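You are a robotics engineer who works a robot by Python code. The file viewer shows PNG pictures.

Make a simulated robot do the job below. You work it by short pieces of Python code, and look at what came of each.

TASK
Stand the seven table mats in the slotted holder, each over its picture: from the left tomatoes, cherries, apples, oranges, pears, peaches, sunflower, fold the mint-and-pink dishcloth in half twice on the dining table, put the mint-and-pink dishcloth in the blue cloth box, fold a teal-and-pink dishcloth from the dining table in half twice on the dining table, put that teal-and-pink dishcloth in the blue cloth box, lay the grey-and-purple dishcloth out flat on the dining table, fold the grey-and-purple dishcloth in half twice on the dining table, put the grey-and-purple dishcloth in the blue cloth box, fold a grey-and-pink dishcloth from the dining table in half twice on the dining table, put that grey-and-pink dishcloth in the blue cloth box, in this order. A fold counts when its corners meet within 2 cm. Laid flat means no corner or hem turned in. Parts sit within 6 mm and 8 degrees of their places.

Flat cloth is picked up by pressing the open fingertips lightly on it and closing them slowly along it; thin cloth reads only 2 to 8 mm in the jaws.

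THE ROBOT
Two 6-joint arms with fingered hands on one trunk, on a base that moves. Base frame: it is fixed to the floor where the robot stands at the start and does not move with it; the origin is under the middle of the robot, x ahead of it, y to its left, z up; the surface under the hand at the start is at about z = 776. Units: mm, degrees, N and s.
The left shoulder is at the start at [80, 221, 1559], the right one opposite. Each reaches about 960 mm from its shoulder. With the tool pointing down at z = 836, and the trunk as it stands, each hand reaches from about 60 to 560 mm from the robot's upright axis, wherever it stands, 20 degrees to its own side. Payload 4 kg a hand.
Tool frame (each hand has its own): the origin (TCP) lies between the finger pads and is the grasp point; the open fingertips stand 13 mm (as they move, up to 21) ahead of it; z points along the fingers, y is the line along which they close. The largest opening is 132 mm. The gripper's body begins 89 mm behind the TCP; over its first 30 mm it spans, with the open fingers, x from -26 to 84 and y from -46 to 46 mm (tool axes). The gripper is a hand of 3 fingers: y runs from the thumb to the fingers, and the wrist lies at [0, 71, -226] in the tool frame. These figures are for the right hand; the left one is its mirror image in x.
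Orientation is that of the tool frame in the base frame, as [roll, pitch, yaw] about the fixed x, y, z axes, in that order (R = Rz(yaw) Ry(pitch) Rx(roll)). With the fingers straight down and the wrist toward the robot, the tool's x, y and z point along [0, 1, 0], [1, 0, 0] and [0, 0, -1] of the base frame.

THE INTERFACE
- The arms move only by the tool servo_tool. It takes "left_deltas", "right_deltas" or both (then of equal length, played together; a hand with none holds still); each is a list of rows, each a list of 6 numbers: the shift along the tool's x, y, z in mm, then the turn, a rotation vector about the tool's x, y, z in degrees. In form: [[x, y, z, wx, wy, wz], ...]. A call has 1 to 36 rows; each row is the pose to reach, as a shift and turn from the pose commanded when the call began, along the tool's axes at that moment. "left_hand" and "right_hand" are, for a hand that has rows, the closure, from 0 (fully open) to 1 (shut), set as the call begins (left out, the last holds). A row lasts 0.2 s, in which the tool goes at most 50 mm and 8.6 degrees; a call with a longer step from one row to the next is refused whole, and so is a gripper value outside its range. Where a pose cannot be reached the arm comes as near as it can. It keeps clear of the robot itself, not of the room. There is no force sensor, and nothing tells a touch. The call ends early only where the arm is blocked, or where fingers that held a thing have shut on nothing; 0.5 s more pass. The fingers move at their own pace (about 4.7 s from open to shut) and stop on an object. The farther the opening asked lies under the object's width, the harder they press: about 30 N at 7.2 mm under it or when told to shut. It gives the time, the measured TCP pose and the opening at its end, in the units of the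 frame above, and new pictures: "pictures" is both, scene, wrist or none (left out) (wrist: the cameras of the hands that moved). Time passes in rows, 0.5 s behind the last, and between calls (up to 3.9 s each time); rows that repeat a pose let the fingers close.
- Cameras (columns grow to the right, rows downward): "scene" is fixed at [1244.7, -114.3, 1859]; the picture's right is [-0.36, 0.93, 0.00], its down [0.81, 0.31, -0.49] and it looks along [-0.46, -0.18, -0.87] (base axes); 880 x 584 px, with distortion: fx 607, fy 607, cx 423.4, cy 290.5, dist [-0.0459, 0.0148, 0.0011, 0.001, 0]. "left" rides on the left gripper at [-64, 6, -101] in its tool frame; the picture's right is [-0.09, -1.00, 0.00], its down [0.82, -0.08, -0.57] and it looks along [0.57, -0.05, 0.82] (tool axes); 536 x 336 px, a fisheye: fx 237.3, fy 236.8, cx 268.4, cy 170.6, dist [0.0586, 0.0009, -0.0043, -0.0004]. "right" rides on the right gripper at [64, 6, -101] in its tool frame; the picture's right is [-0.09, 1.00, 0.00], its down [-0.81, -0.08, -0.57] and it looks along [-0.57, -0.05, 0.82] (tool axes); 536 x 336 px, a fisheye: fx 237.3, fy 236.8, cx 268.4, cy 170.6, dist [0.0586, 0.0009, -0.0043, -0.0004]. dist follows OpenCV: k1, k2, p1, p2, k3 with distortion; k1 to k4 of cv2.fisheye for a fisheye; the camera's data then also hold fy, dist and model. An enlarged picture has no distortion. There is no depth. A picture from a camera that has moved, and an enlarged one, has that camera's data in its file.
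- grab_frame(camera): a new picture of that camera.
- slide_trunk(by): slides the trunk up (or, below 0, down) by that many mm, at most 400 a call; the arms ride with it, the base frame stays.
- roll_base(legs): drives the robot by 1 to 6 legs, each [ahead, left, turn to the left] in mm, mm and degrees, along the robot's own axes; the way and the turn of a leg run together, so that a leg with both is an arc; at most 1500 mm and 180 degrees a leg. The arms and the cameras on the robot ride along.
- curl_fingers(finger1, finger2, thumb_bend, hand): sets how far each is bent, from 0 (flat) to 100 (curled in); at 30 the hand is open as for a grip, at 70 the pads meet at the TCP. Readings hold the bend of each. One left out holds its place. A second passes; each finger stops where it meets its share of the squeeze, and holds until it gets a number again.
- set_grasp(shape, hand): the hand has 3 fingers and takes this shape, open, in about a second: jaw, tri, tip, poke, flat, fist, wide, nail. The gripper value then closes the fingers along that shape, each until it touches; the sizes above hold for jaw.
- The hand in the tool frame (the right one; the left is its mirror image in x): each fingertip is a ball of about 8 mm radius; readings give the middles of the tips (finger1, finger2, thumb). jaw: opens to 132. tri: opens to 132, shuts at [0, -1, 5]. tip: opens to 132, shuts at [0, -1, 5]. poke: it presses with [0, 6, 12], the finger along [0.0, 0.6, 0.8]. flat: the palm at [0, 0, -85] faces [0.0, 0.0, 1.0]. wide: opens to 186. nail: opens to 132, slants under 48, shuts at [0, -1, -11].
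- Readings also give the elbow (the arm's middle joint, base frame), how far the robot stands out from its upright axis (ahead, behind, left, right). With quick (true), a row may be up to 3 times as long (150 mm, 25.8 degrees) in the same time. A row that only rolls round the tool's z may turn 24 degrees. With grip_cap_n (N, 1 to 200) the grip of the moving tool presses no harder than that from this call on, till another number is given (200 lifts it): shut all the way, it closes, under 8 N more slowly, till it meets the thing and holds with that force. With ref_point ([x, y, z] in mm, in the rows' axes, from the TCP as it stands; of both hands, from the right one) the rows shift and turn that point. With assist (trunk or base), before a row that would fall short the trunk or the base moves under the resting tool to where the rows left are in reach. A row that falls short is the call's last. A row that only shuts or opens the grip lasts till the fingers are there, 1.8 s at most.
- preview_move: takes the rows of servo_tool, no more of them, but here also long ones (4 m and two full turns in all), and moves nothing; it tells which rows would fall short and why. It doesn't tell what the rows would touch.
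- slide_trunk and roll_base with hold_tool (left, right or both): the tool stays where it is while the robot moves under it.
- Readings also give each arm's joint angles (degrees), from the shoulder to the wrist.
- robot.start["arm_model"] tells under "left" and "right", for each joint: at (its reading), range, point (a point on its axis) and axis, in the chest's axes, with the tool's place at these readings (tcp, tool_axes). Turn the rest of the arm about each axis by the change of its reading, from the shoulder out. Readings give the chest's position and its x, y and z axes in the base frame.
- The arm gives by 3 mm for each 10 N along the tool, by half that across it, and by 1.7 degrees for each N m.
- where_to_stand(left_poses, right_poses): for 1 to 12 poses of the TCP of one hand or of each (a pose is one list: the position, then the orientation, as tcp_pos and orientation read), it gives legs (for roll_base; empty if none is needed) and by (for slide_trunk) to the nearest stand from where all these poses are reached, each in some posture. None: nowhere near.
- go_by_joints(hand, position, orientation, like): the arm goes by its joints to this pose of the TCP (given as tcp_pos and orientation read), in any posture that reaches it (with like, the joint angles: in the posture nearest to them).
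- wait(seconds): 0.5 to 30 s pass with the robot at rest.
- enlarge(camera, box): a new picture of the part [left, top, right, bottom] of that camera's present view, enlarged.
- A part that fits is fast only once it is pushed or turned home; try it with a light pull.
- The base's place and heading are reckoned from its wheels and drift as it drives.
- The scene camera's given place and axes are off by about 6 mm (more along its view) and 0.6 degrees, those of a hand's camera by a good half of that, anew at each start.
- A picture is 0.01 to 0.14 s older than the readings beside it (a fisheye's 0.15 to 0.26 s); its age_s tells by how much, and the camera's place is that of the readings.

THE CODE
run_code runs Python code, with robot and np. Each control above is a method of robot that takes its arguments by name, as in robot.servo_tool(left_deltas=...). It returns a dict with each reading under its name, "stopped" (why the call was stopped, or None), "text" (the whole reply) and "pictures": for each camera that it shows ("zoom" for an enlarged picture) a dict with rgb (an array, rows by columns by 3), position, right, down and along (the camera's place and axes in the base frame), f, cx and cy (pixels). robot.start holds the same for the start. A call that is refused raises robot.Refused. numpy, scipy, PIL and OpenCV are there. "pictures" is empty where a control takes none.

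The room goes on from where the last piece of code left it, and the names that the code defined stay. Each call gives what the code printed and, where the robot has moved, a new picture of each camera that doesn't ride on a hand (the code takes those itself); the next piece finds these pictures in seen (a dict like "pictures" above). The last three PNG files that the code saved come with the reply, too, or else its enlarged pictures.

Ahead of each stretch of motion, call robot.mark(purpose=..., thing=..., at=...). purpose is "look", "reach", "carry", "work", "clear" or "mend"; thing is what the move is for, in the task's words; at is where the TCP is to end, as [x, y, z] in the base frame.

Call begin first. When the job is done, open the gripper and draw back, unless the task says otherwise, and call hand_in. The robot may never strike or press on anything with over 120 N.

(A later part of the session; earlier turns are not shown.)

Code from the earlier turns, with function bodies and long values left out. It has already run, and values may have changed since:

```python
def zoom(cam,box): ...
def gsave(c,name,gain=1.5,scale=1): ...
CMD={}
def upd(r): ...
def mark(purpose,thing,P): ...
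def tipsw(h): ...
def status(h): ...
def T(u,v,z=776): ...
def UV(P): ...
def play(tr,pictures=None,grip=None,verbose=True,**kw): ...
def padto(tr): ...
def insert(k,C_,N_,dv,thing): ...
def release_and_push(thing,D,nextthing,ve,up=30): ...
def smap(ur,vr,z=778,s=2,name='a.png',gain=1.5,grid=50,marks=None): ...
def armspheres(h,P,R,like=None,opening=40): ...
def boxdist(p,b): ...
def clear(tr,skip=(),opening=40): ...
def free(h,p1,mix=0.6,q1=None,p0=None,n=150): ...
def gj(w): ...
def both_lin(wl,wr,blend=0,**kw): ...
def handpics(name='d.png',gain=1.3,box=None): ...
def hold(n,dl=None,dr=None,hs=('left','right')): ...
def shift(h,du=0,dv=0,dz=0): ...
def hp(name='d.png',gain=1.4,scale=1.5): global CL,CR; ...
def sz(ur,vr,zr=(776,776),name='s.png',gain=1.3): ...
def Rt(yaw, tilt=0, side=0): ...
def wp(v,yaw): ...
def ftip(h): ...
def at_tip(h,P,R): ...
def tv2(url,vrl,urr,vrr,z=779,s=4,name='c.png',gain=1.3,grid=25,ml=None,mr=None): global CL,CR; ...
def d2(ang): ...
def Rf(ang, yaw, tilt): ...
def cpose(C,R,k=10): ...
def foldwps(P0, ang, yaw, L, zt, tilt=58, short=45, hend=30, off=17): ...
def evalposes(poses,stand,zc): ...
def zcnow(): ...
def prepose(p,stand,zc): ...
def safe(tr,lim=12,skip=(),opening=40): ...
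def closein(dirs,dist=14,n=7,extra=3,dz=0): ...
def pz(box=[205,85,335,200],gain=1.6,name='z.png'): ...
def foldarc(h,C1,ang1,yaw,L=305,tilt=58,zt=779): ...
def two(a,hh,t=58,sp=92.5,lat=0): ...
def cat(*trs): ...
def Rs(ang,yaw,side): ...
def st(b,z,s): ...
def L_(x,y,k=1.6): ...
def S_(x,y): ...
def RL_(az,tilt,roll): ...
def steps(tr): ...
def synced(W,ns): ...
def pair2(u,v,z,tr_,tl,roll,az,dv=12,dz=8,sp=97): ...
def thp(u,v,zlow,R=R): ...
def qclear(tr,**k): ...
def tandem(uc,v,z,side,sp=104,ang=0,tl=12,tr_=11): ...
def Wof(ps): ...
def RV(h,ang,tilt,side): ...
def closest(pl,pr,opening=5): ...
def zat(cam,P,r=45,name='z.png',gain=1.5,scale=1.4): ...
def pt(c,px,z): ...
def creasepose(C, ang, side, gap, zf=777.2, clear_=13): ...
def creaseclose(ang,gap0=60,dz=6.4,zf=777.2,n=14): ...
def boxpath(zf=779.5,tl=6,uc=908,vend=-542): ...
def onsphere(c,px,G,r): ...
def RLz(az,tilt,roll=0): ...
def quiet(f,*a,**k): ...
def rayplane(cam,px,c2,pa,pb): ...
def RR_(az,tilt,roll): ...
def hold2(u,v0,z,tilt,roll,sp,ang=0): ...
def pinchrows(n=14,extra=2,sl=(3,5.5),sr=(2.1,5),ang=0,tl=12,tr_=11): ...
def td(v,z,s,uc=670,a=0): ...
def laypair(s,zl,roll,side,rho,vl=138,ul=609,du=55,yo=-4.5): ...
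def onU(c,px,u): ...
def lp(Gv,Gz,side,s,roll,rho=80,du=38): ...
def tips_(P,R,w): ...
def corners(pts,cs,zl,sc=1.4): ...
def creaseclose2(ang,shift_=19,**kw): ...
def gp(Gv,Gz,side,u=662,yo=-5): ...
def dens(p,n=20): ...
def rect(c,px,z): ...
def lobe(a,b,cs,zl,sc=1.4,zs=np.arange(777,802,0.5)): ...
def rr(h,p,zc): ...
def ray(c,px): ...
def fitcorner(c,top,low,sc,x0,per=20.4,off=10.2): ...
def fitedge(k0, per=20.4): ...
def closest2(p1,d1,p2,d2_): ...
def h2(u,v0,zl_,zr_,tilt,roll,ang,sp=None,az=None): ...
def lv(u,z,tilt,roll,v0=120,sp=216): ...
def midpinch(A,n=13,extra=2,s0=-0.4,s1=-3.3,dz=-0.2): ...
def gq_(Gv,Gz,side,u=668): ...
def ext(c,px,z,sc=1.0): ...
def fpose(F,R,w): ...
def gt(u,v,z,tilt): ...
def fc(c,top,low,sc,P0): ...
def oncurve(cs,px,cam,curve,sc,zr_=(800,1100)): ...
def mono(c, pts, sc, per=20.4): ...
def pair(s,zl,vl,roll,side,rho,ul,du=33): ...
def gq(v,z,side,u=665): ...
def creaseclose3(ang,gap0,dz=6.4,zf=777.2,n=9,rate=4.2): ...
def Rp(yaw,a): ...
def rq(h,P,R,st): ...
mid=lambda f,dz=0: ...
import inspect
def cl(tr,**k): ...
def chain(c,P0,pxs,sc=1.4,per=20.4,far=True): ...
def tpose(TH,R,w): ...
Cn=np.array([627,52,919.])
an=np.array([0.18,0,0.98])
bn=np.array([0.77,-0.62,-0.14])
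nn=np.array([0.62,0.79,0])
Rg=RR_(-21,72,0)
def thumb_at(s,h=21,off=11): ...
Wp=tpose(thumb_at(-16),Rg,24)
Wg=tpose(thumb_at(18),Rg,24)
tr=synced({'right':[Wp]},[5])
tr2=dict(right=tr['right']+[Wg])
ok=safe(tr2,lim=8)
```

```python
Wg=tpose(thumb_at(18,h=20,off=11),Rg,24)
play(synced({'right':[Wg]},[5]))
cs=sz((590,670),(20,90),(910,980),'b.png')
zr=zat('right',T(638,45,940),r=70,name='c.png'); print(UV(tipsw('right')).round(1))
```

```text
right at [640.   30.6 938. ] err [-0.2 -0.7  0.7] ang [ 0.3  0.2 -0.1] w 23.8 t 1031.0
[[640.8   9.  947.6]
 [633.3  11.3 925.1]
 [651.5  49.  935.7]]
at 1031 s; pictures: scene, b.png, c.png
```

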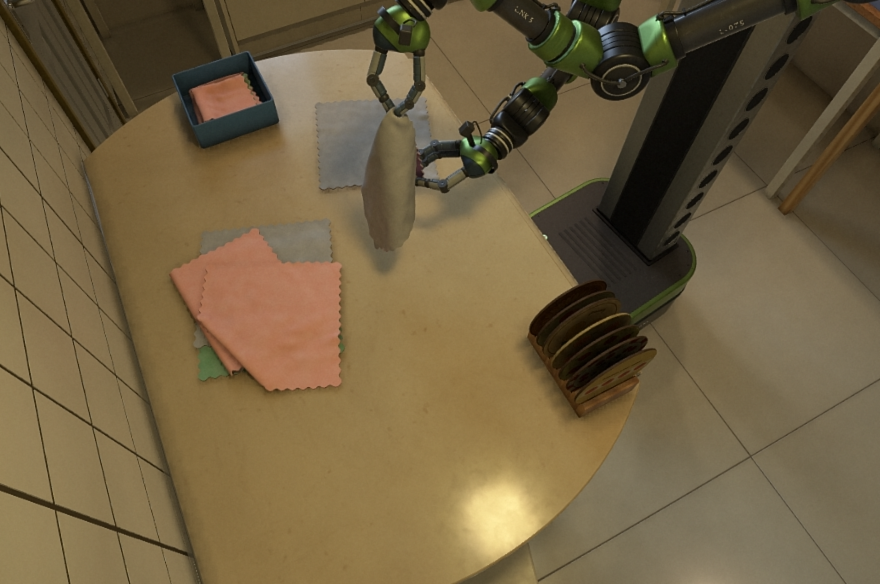

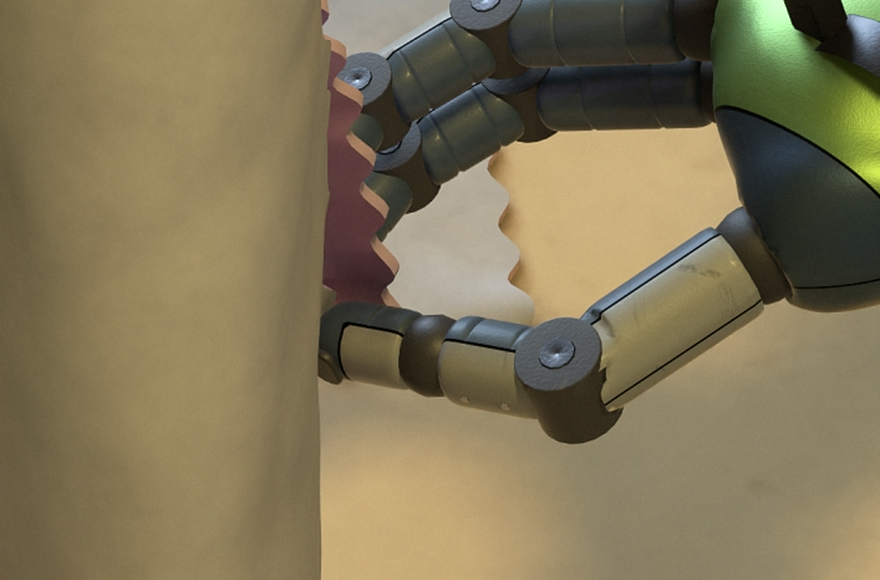

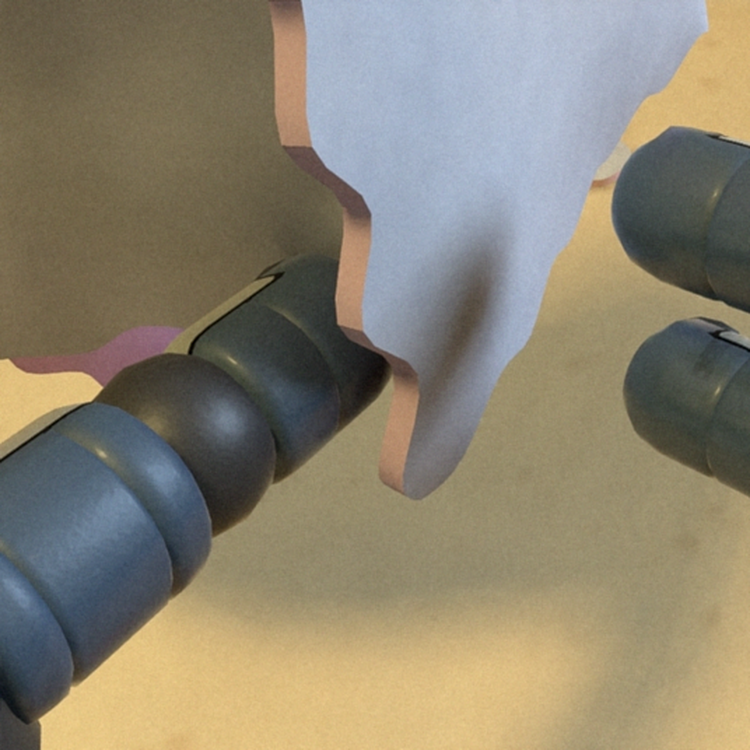

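```python
Wg=tpose(thumb_at(27,h=20,off=11),Rg,24)
play(synced({'right':[Wg]},[2]))
cs=sz((590,670),(20,90),(910,980),'b.png')
zr=zat('right',T(645,40,940),r=70,name='c.png'); print(UV(tipsw('right')).round(1))
```

```text
right at [646.7  25.2 936.1] err [-0.4 -0.5  0. ] ang [ 0.3  0.2 -0.2] w 23.8 t 1033.2
[[647.5   3.6 945.7]
 [640.    5.9 923.2]
 [658.1  43.6 933.8]]
at 1034 s; pictures: scene, b.png, c.png
```

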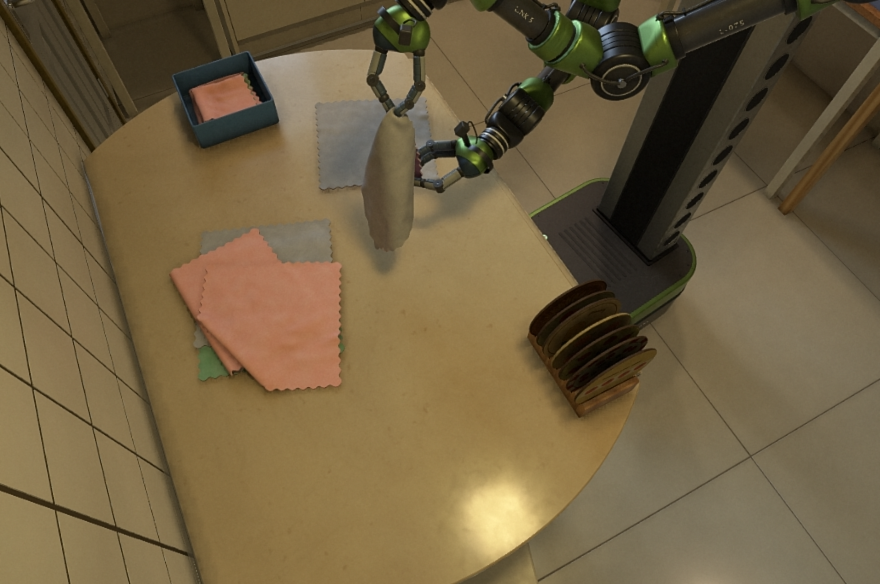

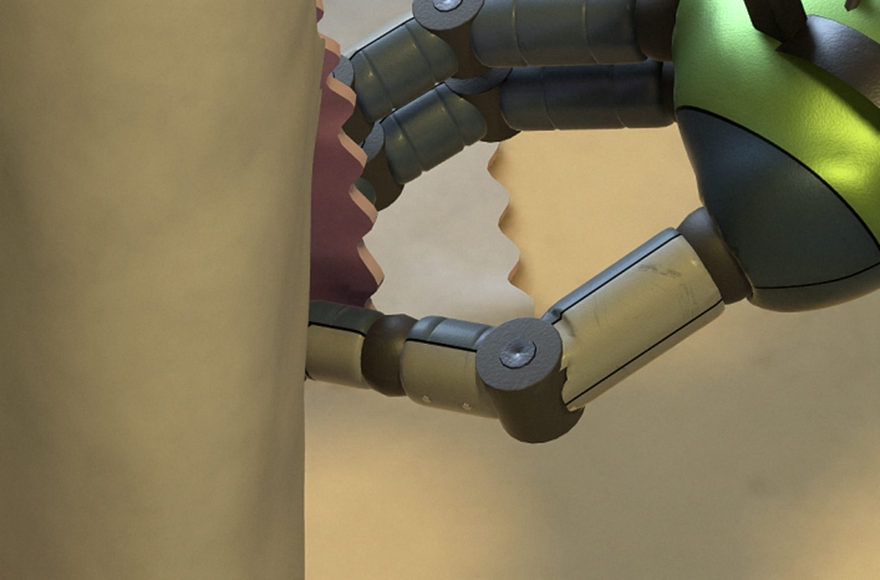

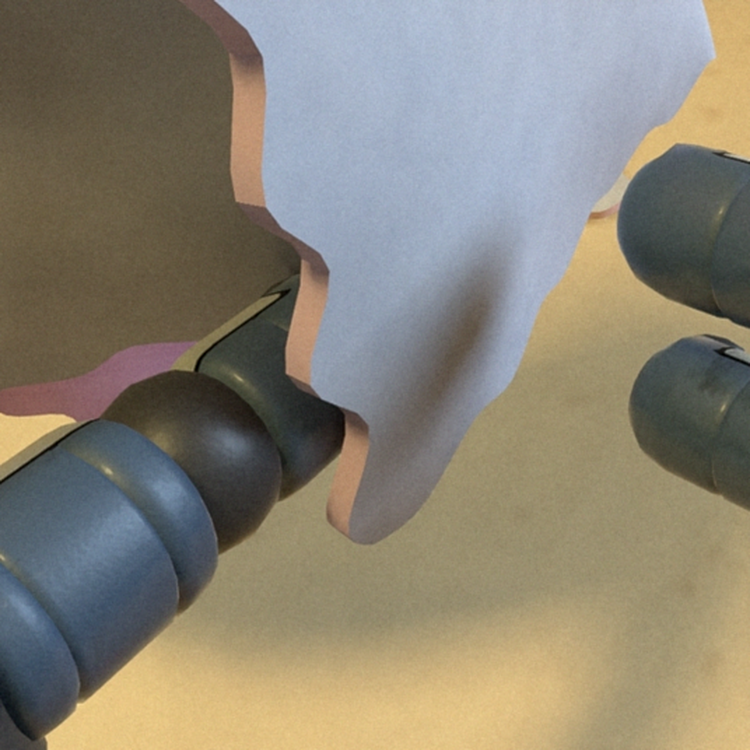

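```python
P0,R0=CMD['right']
rows=[(P0-R0[:,1]*min(8,2.5*(i+1)),R0) for i in range(7)]
play({'right':rows},grip={'right':1},grip_cap_n=10); status('right')
cs=sz((590,670),(20,90),(910,980),'b.png')
zr=zat('right',T(645,40,940),r=70,name='c.png')
```

```text
right at [649.6  32.7 936.5] err [-0.4 -0.5  0.4] ang [ 0.3  0.2 -0.2] w 0.0 t 1039.4
right tips [[12.1, 4.9, 5.8], [-12.2, 3.8, 6.6], [-0.1, -9.5, 4.7]] low z [938.3 914.9 926. ] bend [71.0, 71.0, 70.0]
at 1040 s; pictures: scene, b.png, c.png
```

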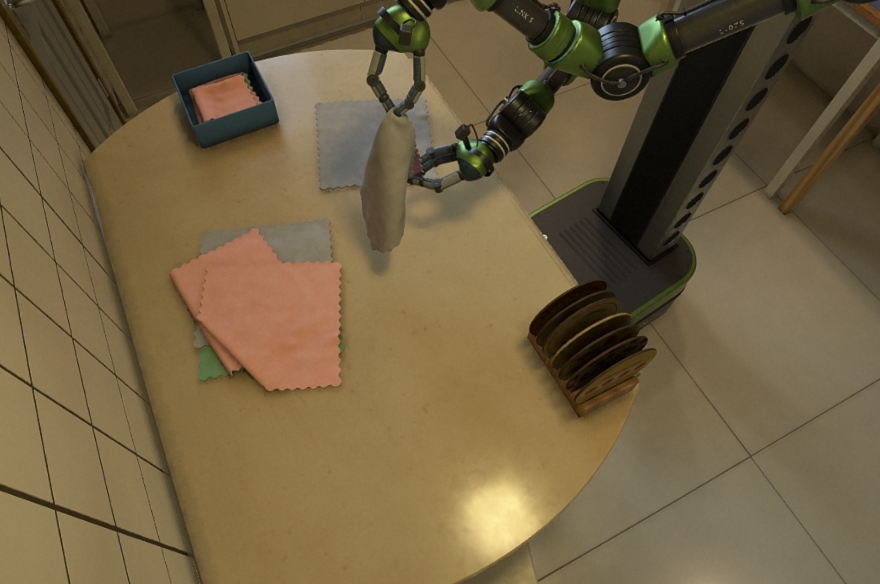

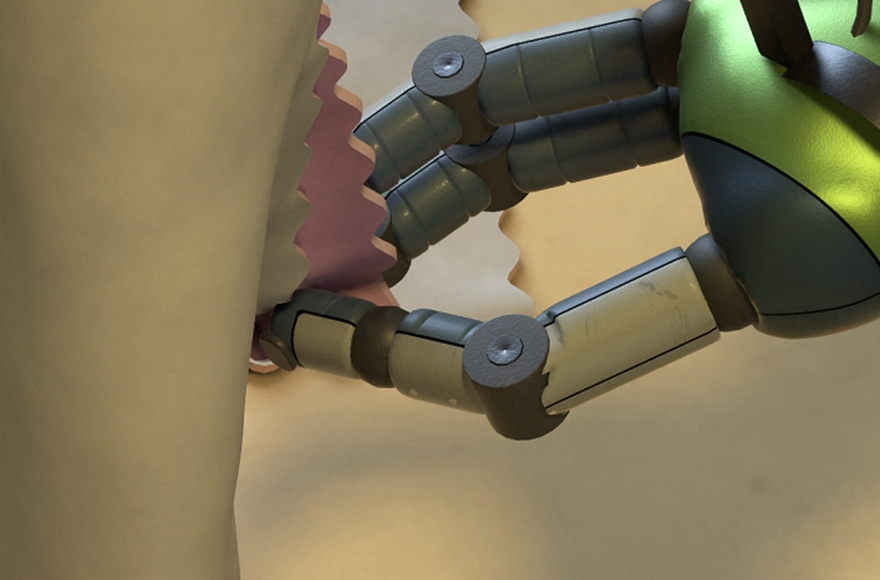

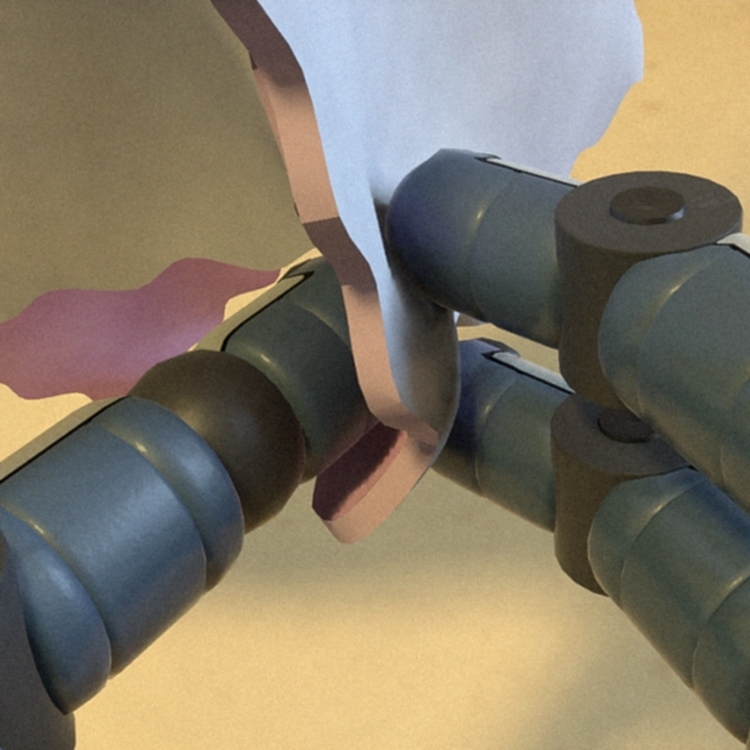

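```python
W={'left':[(T(690,105,1143),Rf(32,95,38)),(T(690,190,1112),Rf(10,90,40)),(T(690,240,1058),Rf(0,85,40))],
   'right':[(T(640,-12,985),RR_(-10,74,26)),(T(668,0,1035),RR_(0,76,58)),(T(690,32,1058),RR_(0,76,80))]}
tr=synced(W,[5,5,5]); print([round(np.linalg.norm(a[0]-b[0])) for a,b in zip(tr['left'],tr['right'])])
ok=safe(tr,lim=8)
if ok:
    mark('work','grey-and-purple dishcloth',T(690,32,1058)); play(tr,grip_cap_n=12)
```

```text
[209, 205, 201, 201, 202, 203, 203, 203, 204, 205, 207, 208, 208, 208, 208, 208]
clear: {}
left at [ 689.9  240.5 1058.1] err [-0.1  0.5  0.1] ang [ 0.1  0.  -0.2] w 0.0 t 1044.4
right at [ 689.3   31.3 1058.5] err [-0.7 -0.7  0.5] ang [-0.1  0.2  0.2] w 0.0 t 1044.4
at 1044 s; pictures: scene
```

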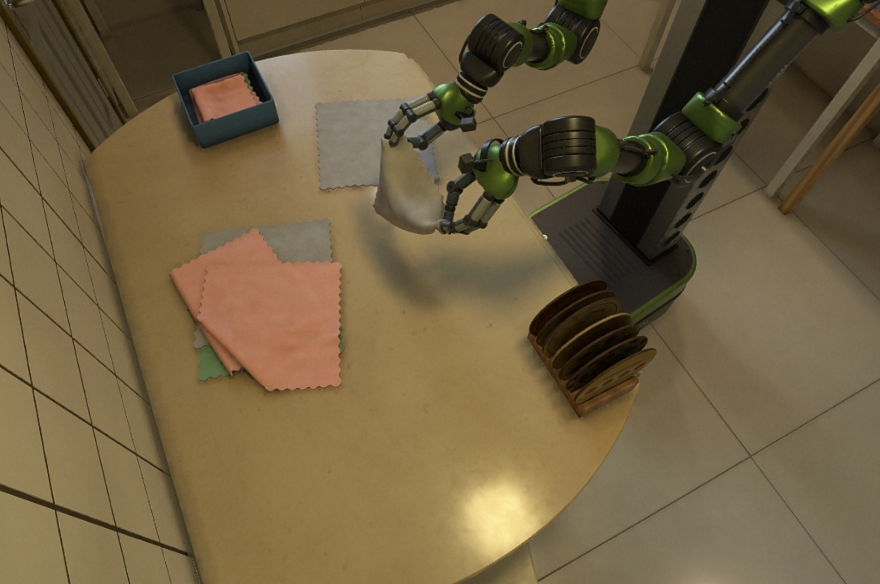

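```python
hp('a.png')
cs=sz((640,780),(-20,300),(790,1080),'b.png'); status('left'); status('right')
```

```text
left tips [[-12.0, 4.6, 4.9], [11.6, 4.7, 6.2], [-0.4, -9.4, 4.8]] low z [1054.3 1038.2 1045.2] bend [71.0, 71.0, 70.0]
right tips [[12.3, 4.3, 5.8], [-12.2, 2.3, 5.7], [-0.1, -9.5, 4.7]] low z [1055.3 1049.2 1039.3] bend [71.0, 71.0, 70.0]
at 1047 s; pictures: a.png, b.png
```

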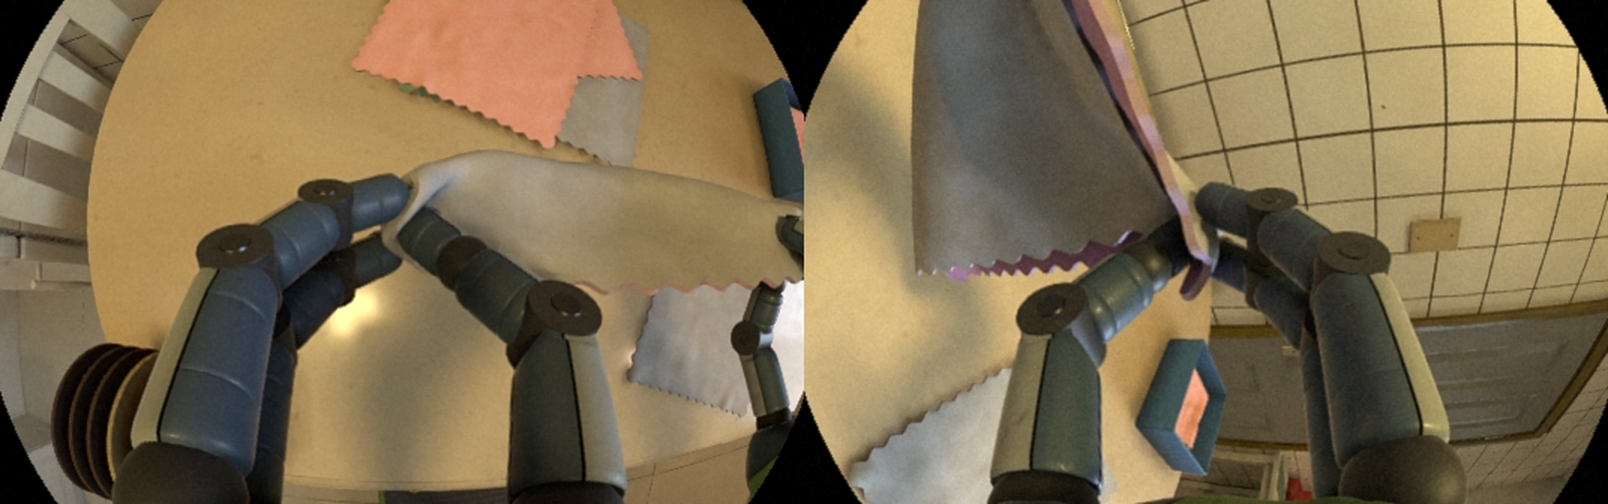

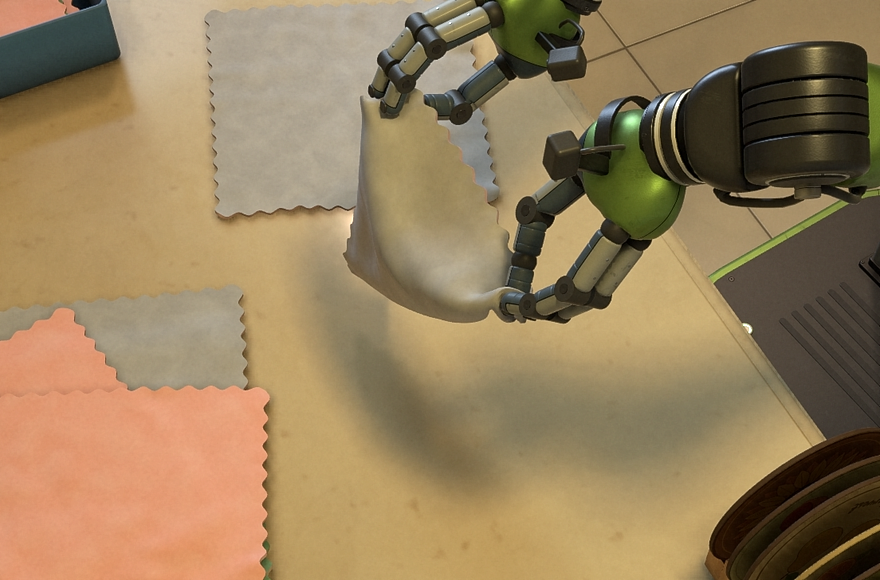

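```python
zr=zat('right',CMD['right'][0],r=55,name='a.png',gain=2.0)
zl=zat('left',CMD['right'][0],r=45,name='b.png',gain=1.6)
cs=sz((670,730),(10,70),(1030,1075),'c.png')
```

```text
at 1052 s; pictures: a.png, b.png, c.png
```

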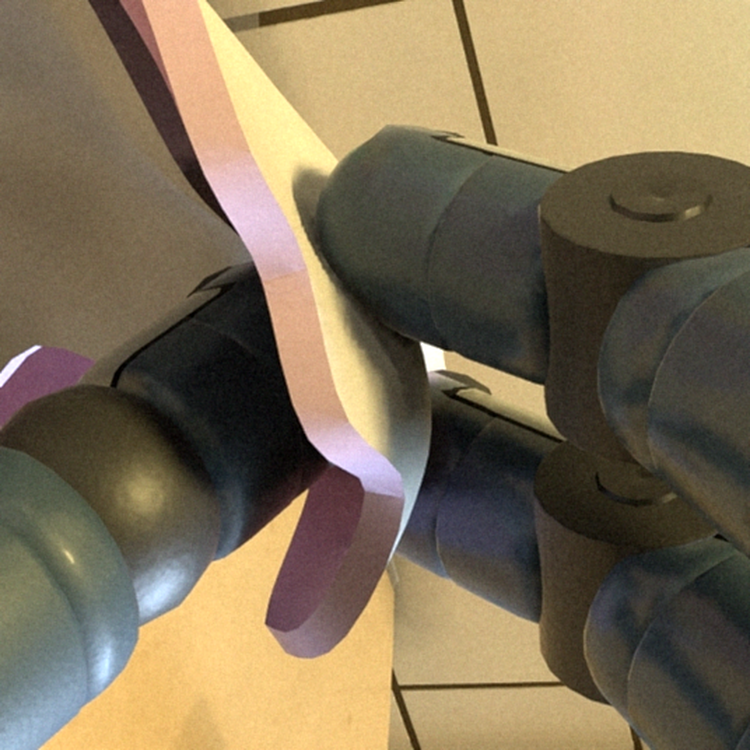

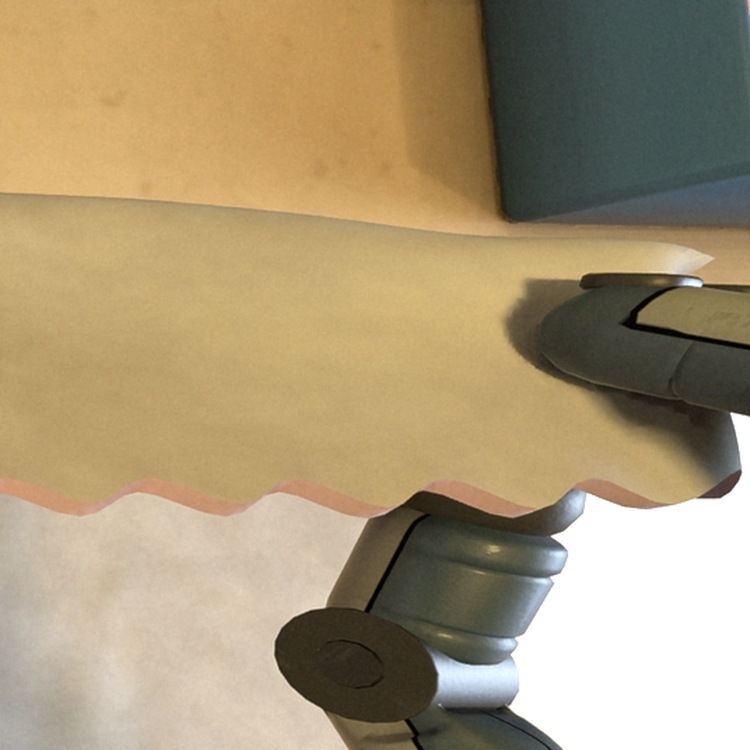

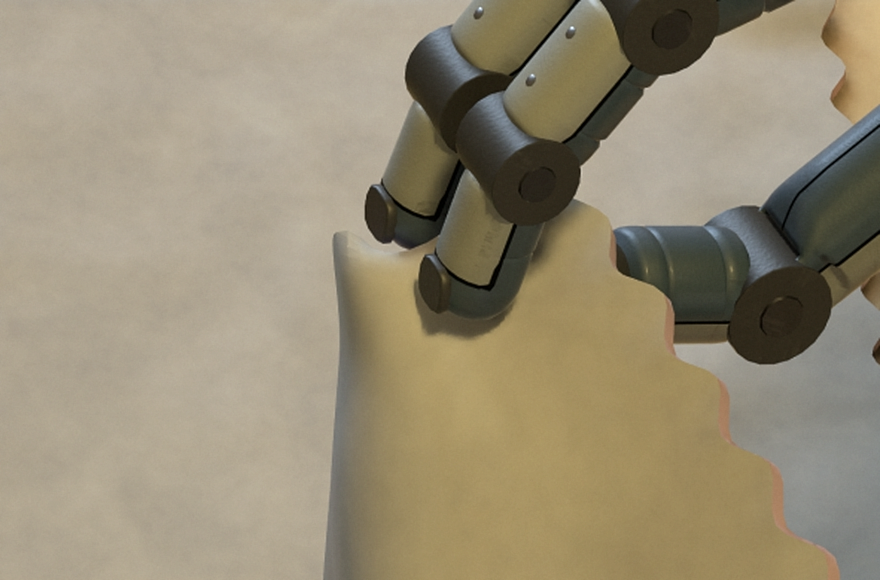

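```python
mark('mend','grey-and-purple dishcloth',CMD['right'][0])
r=upd(robot.curl_fingers(finger2=64,hand='right')); status('right')
hp('a.png')
```

```text
right tips [[12.5, 6.9, 5.6], [-12.2, 17.8, 5.5], [0.0, -6.2, 3.5]] low z [1057.9 1064.1 1042.7] bend [71.0, 64.0, 70.0]
at 1053 s; pictures: scene, a.png
```

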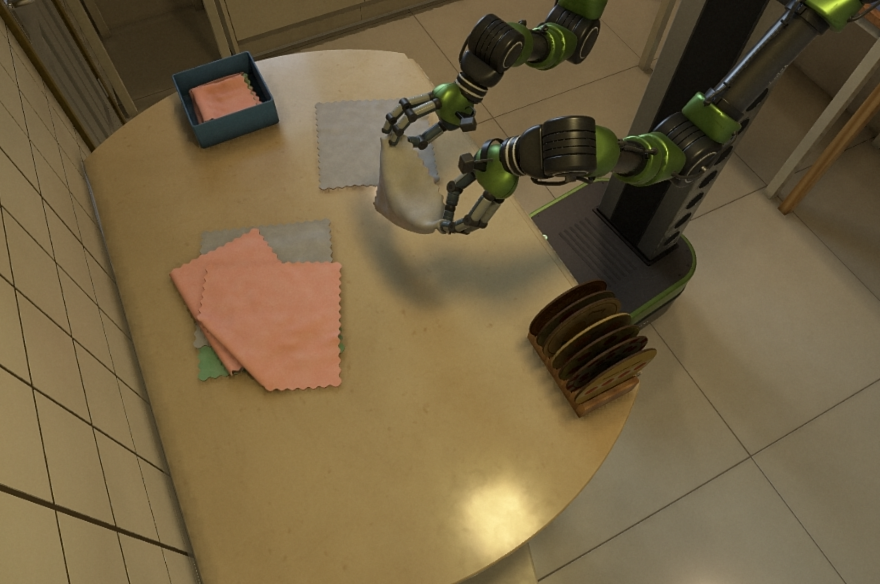

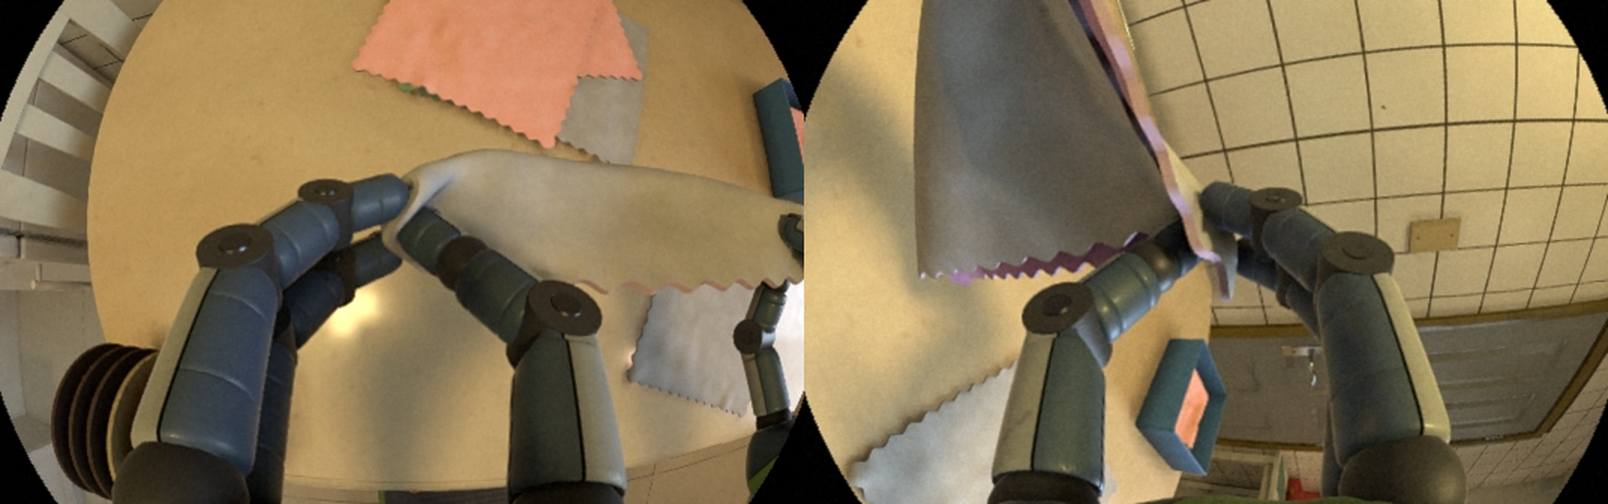

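```python
zr=zat('right',CMD['right'][0],r=55,name='b.png',gain=2.0)
r=upd(robot.curl_fingers(finger2=76,hand='right')); status('right')
zr=zat('right',CMD['right'][0],r=55,name='c.png',gain=2.0)
```

```text
right tips [[12.5, 6.9, 5.6], [-12.1, 8.0, 3.1], [0.3, -6.7, 5.2]] low z [1057.9 1055.3 1041.9] bend [71.0, 71.0, 70.0]
at 1055 s; pictures: scene, b.png, c.png
```

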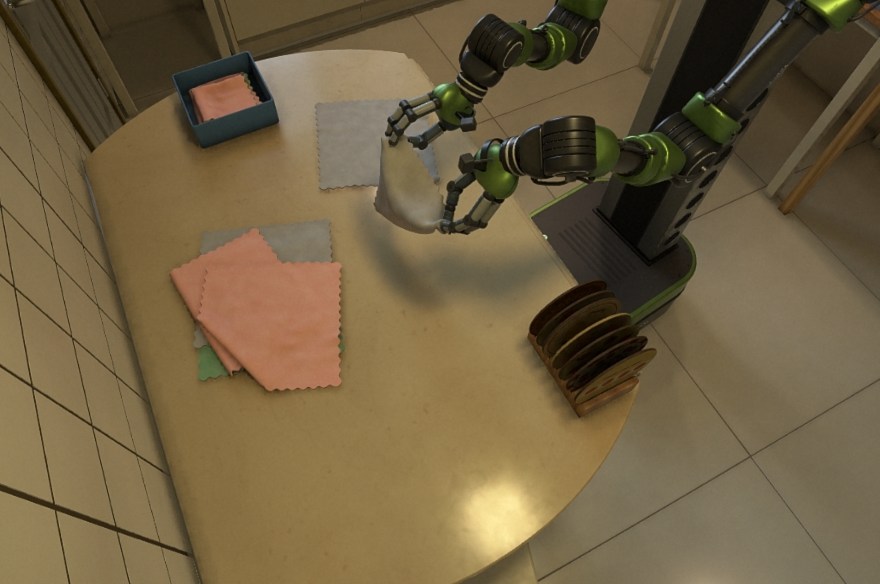

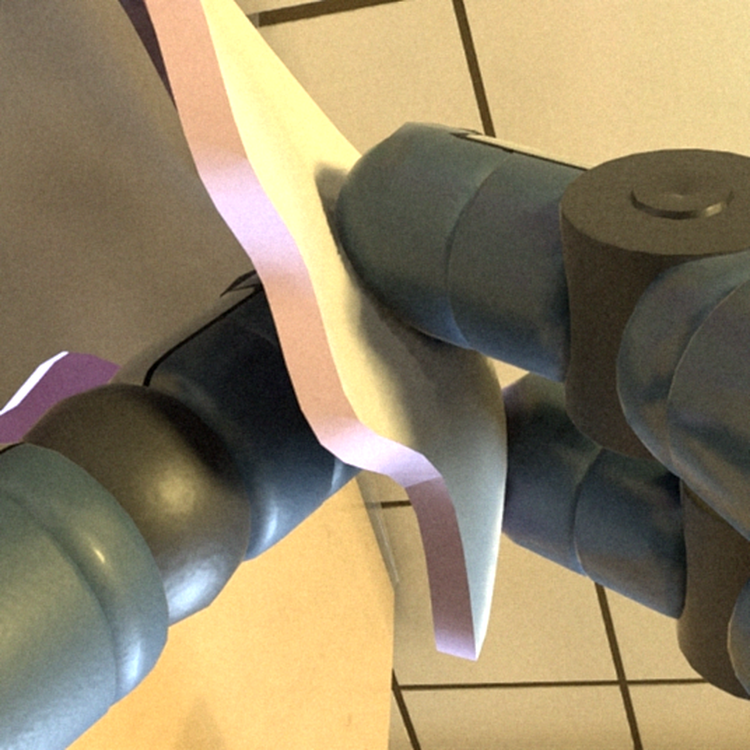

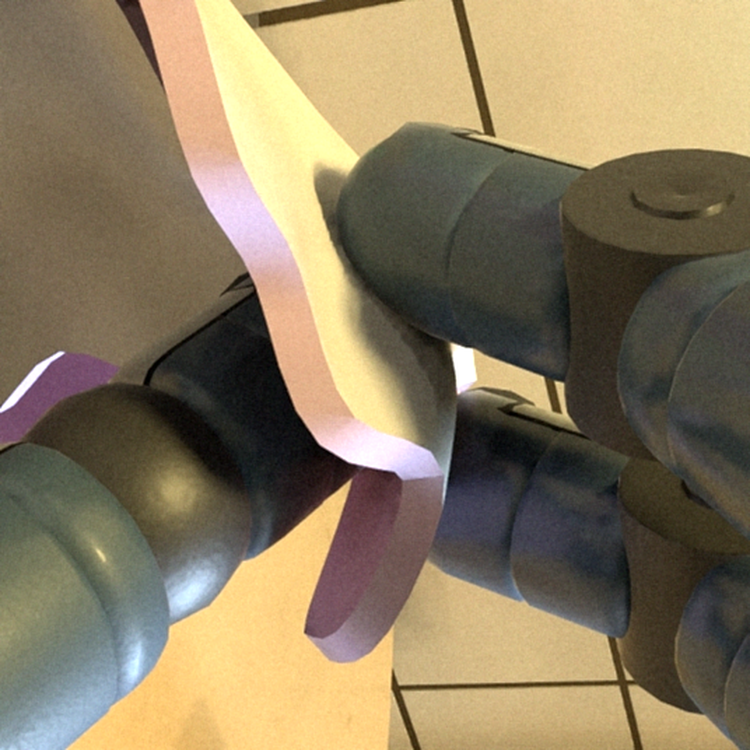

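```python
r=upd(robot.curl_fingers(finger1=66,finger2=78,hand='right')); status('right')
hp('a.png')
```

```text
right tips [[12.2, 14.8, 4.9], [-12.1, 8.0, 3.1], [0.1, -4.9, 4.6]] low z [1065.6 1055.3 1043.7] bend [66.0, 71.0, 70.0]
at 1060 s; pictures: scene, a.png
```

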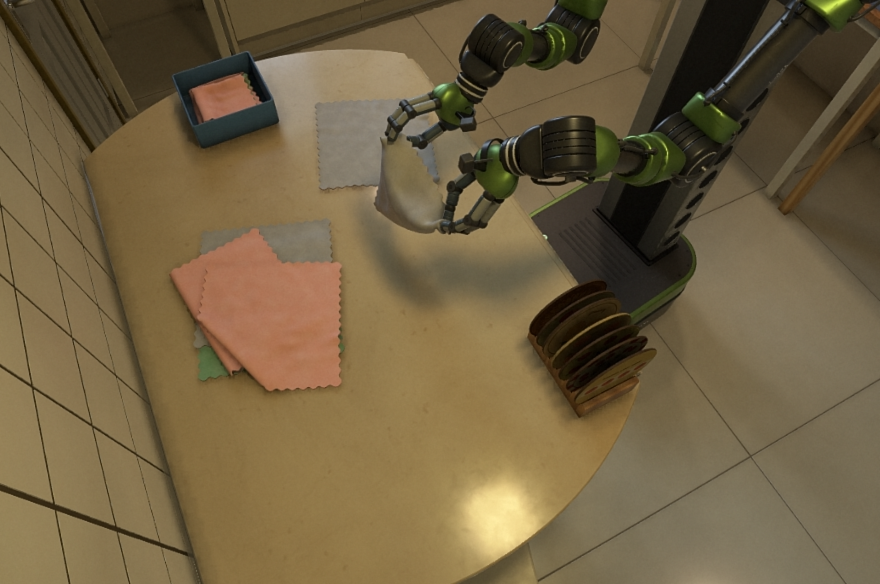

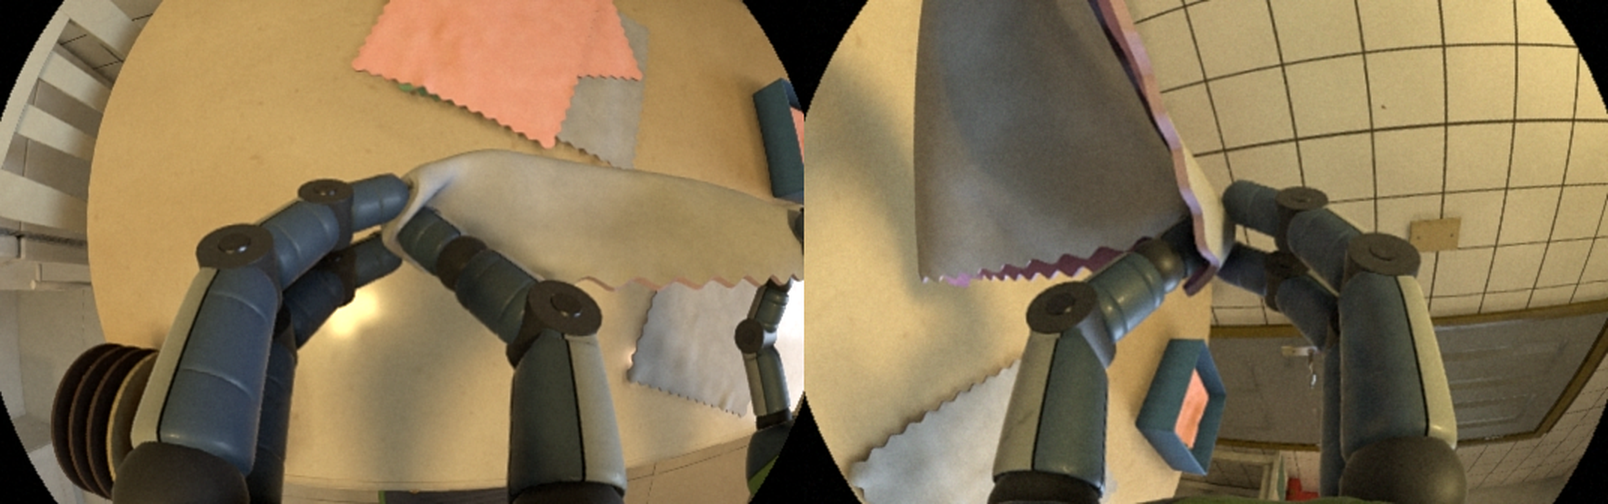

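```python
zr=zat('right',CMD['right'][0],r=45,name='a.png',gain=2.4)
cs=sz((670,730),(10,70),(1030,1075),'c.png')
zr2=zoom('right',[60,60,330,260]); gsave(zr2,'b.png',2.0,1.5)
```

```text
at 1064 s; pictures: a.png, c.png, b.png
```

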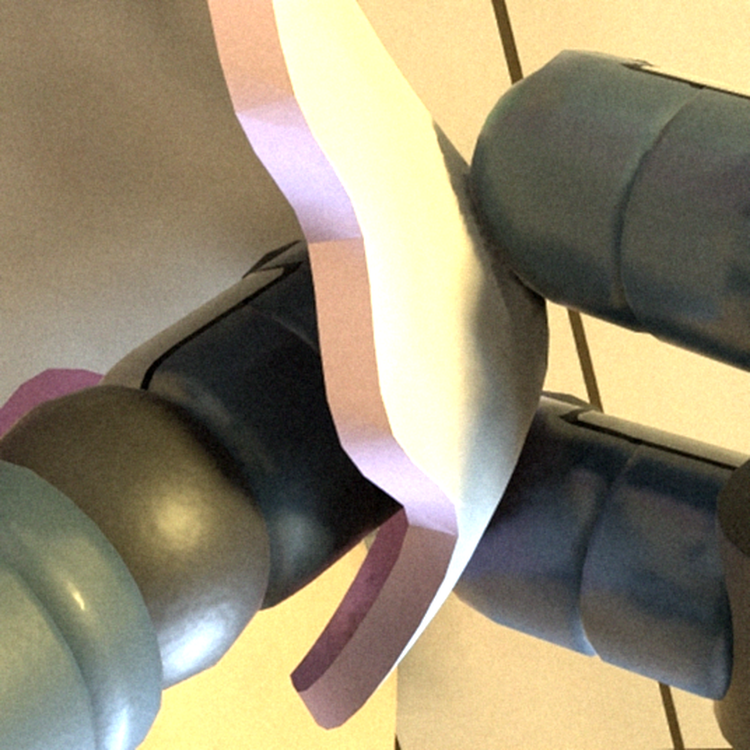

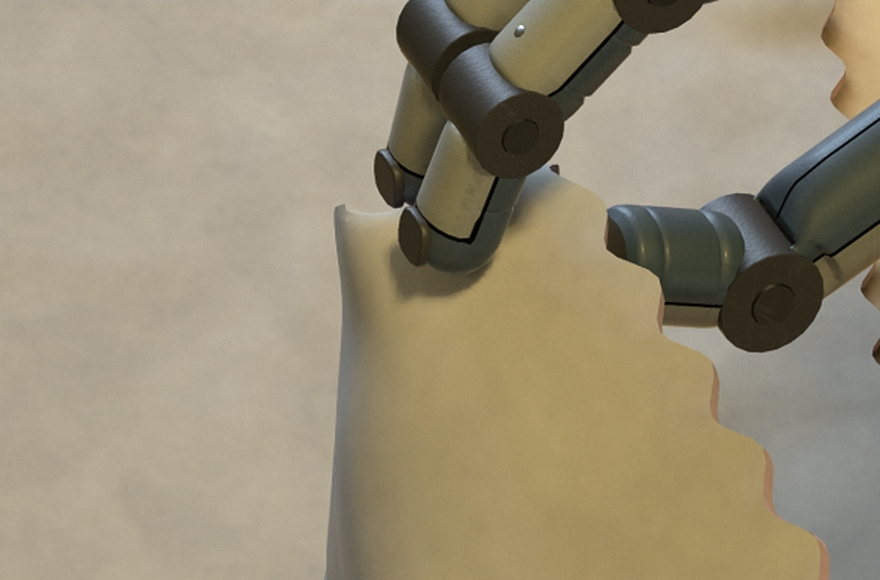

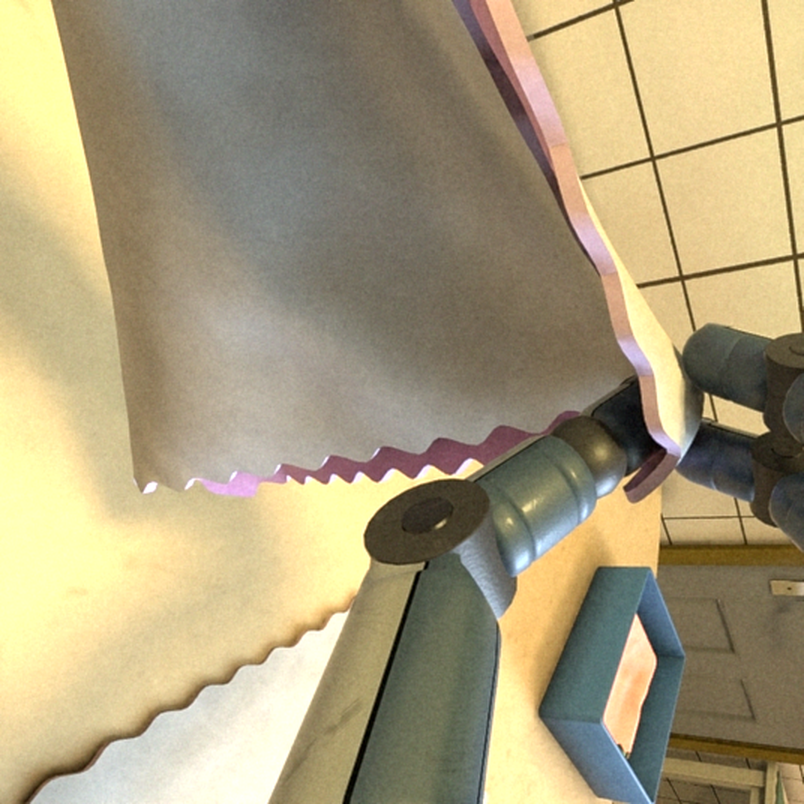

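```python
r=upd(robot.curl_fingers(finger1=78,hand='right')); status('right')
Wl=[(T(684,240,1010),Rf(0,85,40)),(T(640,240,935),Rf(0,85,40)),(T(580,240,862),Rf(0,84,38)),(T(525,240,815),Rf(0,83,36))]
Wr=[(T(684,32,1010),RR_(0,75,79)),(T(640,32,935),RR_(0,71,75)),(T(580,32,862),RR_(0,66,70)),(T(525,32,813),RR_(0,62,66))]
tr=synced({'left':Wl,'right':Wr},[2,3,3,4]); ok=safe(tr,lim=0,opening=10); print(ok)
```

```text
right tips [[12.1, 12.3, 4.1], [-12.1, 11.5, 1.9], [0.0, -1.5, 3.0]] low z [1063.3 1059.  1047.3] bend [68.0, 70.0, 70.0]
clear: {'mats left': 20, 'table left': 54, 'table right': 10}
True
at 1069 s; pictures: scene
```

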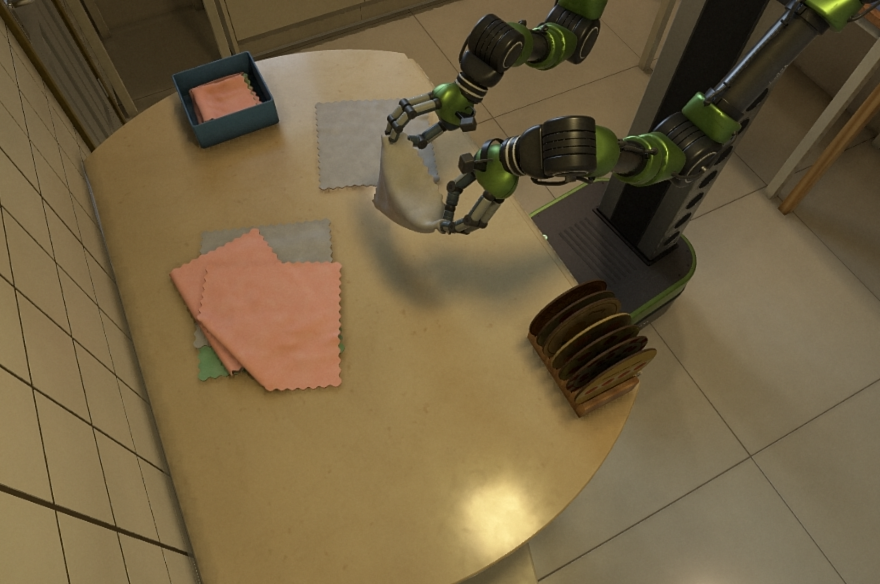

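```python
hp('a.png'); zr=zat('right',CMD['right'][0],r=55,name='b.png',gain=2.0)
```

```text
at 1074 s; pictures: a.png, b.png
```

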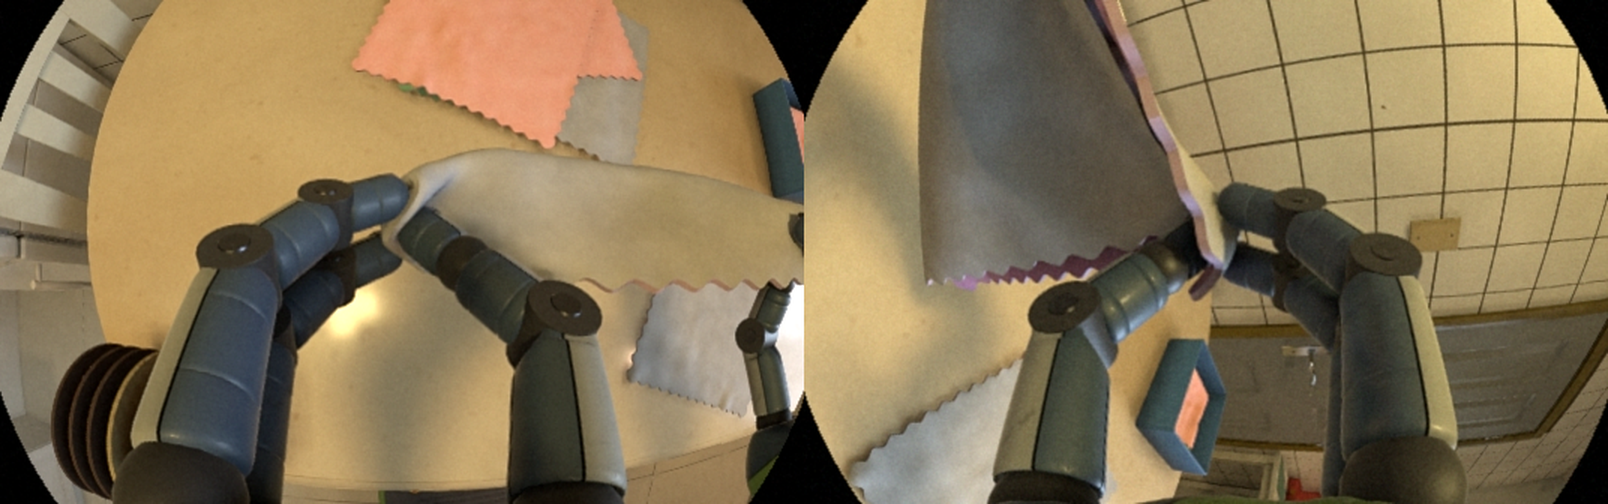

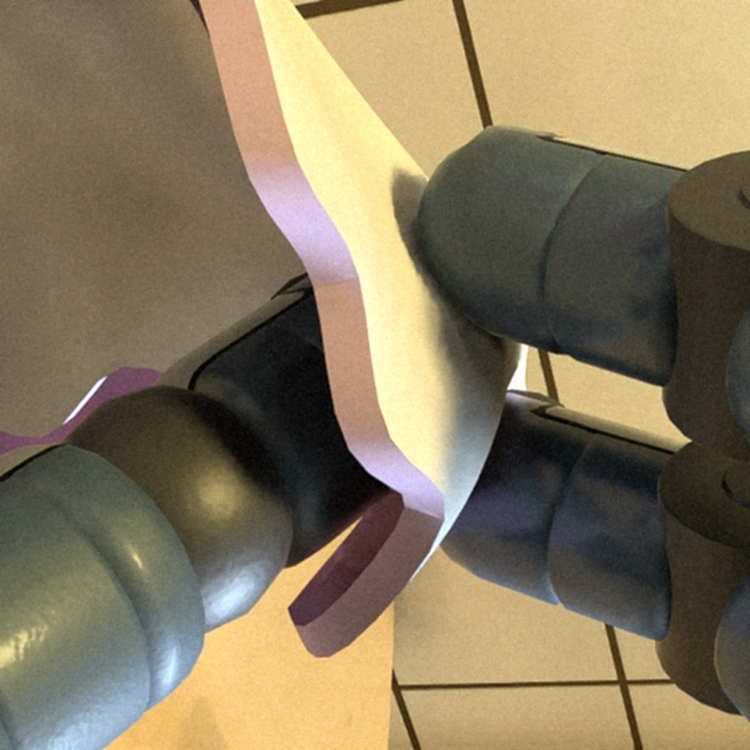

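```python
Wl=[(T(690,236,1010),Rf(0,85,40)),(T(655,236,935),Rf(0,85,40)),(T(598,236,862),Rf(0,84,38)),(T(545,236,812),Rf(0,83,36))]
Wr=[(T(690,28,1005),RR_(0,75,79)),(T(655,28,930),RR_(0,71,75)),(T(598,28,858),RR_(0,66,70)),(T(545,28,812),RR_(0,62,66))]
tr=synced({'left':Wl,'right':Wr},[2,3,3,4]); ok=safe(tr,lim=0,opening=10); print(ok)
if ok:
    mark('mend','grey-and-purple dishcloth',Wr[-1][0]); play(tr)
```

```text
clear: {'mats left': 17, 'table left': 51, 'table right': 9}
True
left at [544.8 236.  812.1] err [-0.2 -0.   0.1] ang [ 0.1 -0.  -0.1] w 0.0 t 1076.8
right at [544.2  27.7 812.3] err [-0.8 -0.3  0.3] ang [-0.   0.2 -0.1] w 2.9 t 1076.8
at 1077 s; pictures: scene
```

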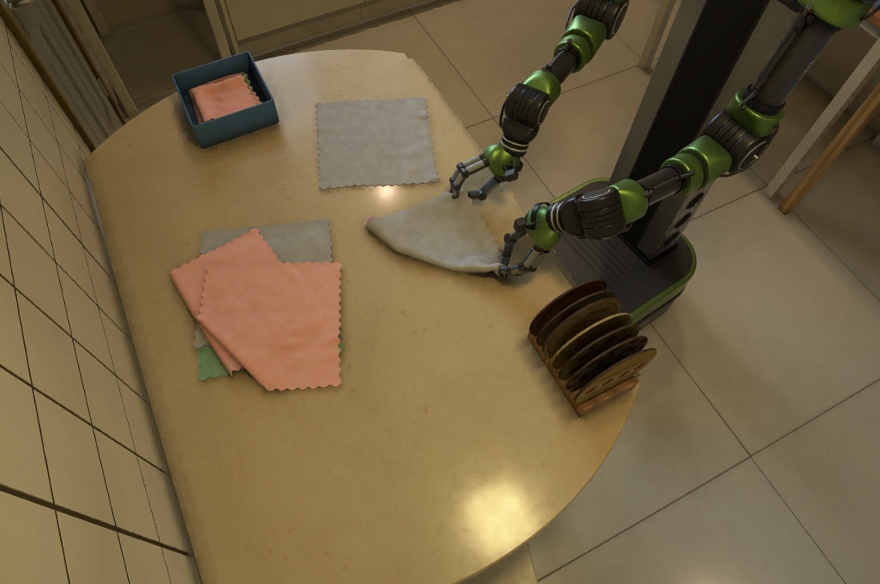

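```python
hp('a.png'); zr=zat('right',CMD['right'][0],r=60,name='b.png',gain=2.0)
cs=sz((500,820),(-30,290),(776,820),'c.png')
```

```text
at 1080 s; pictures: a.png, b.png, c.png
```

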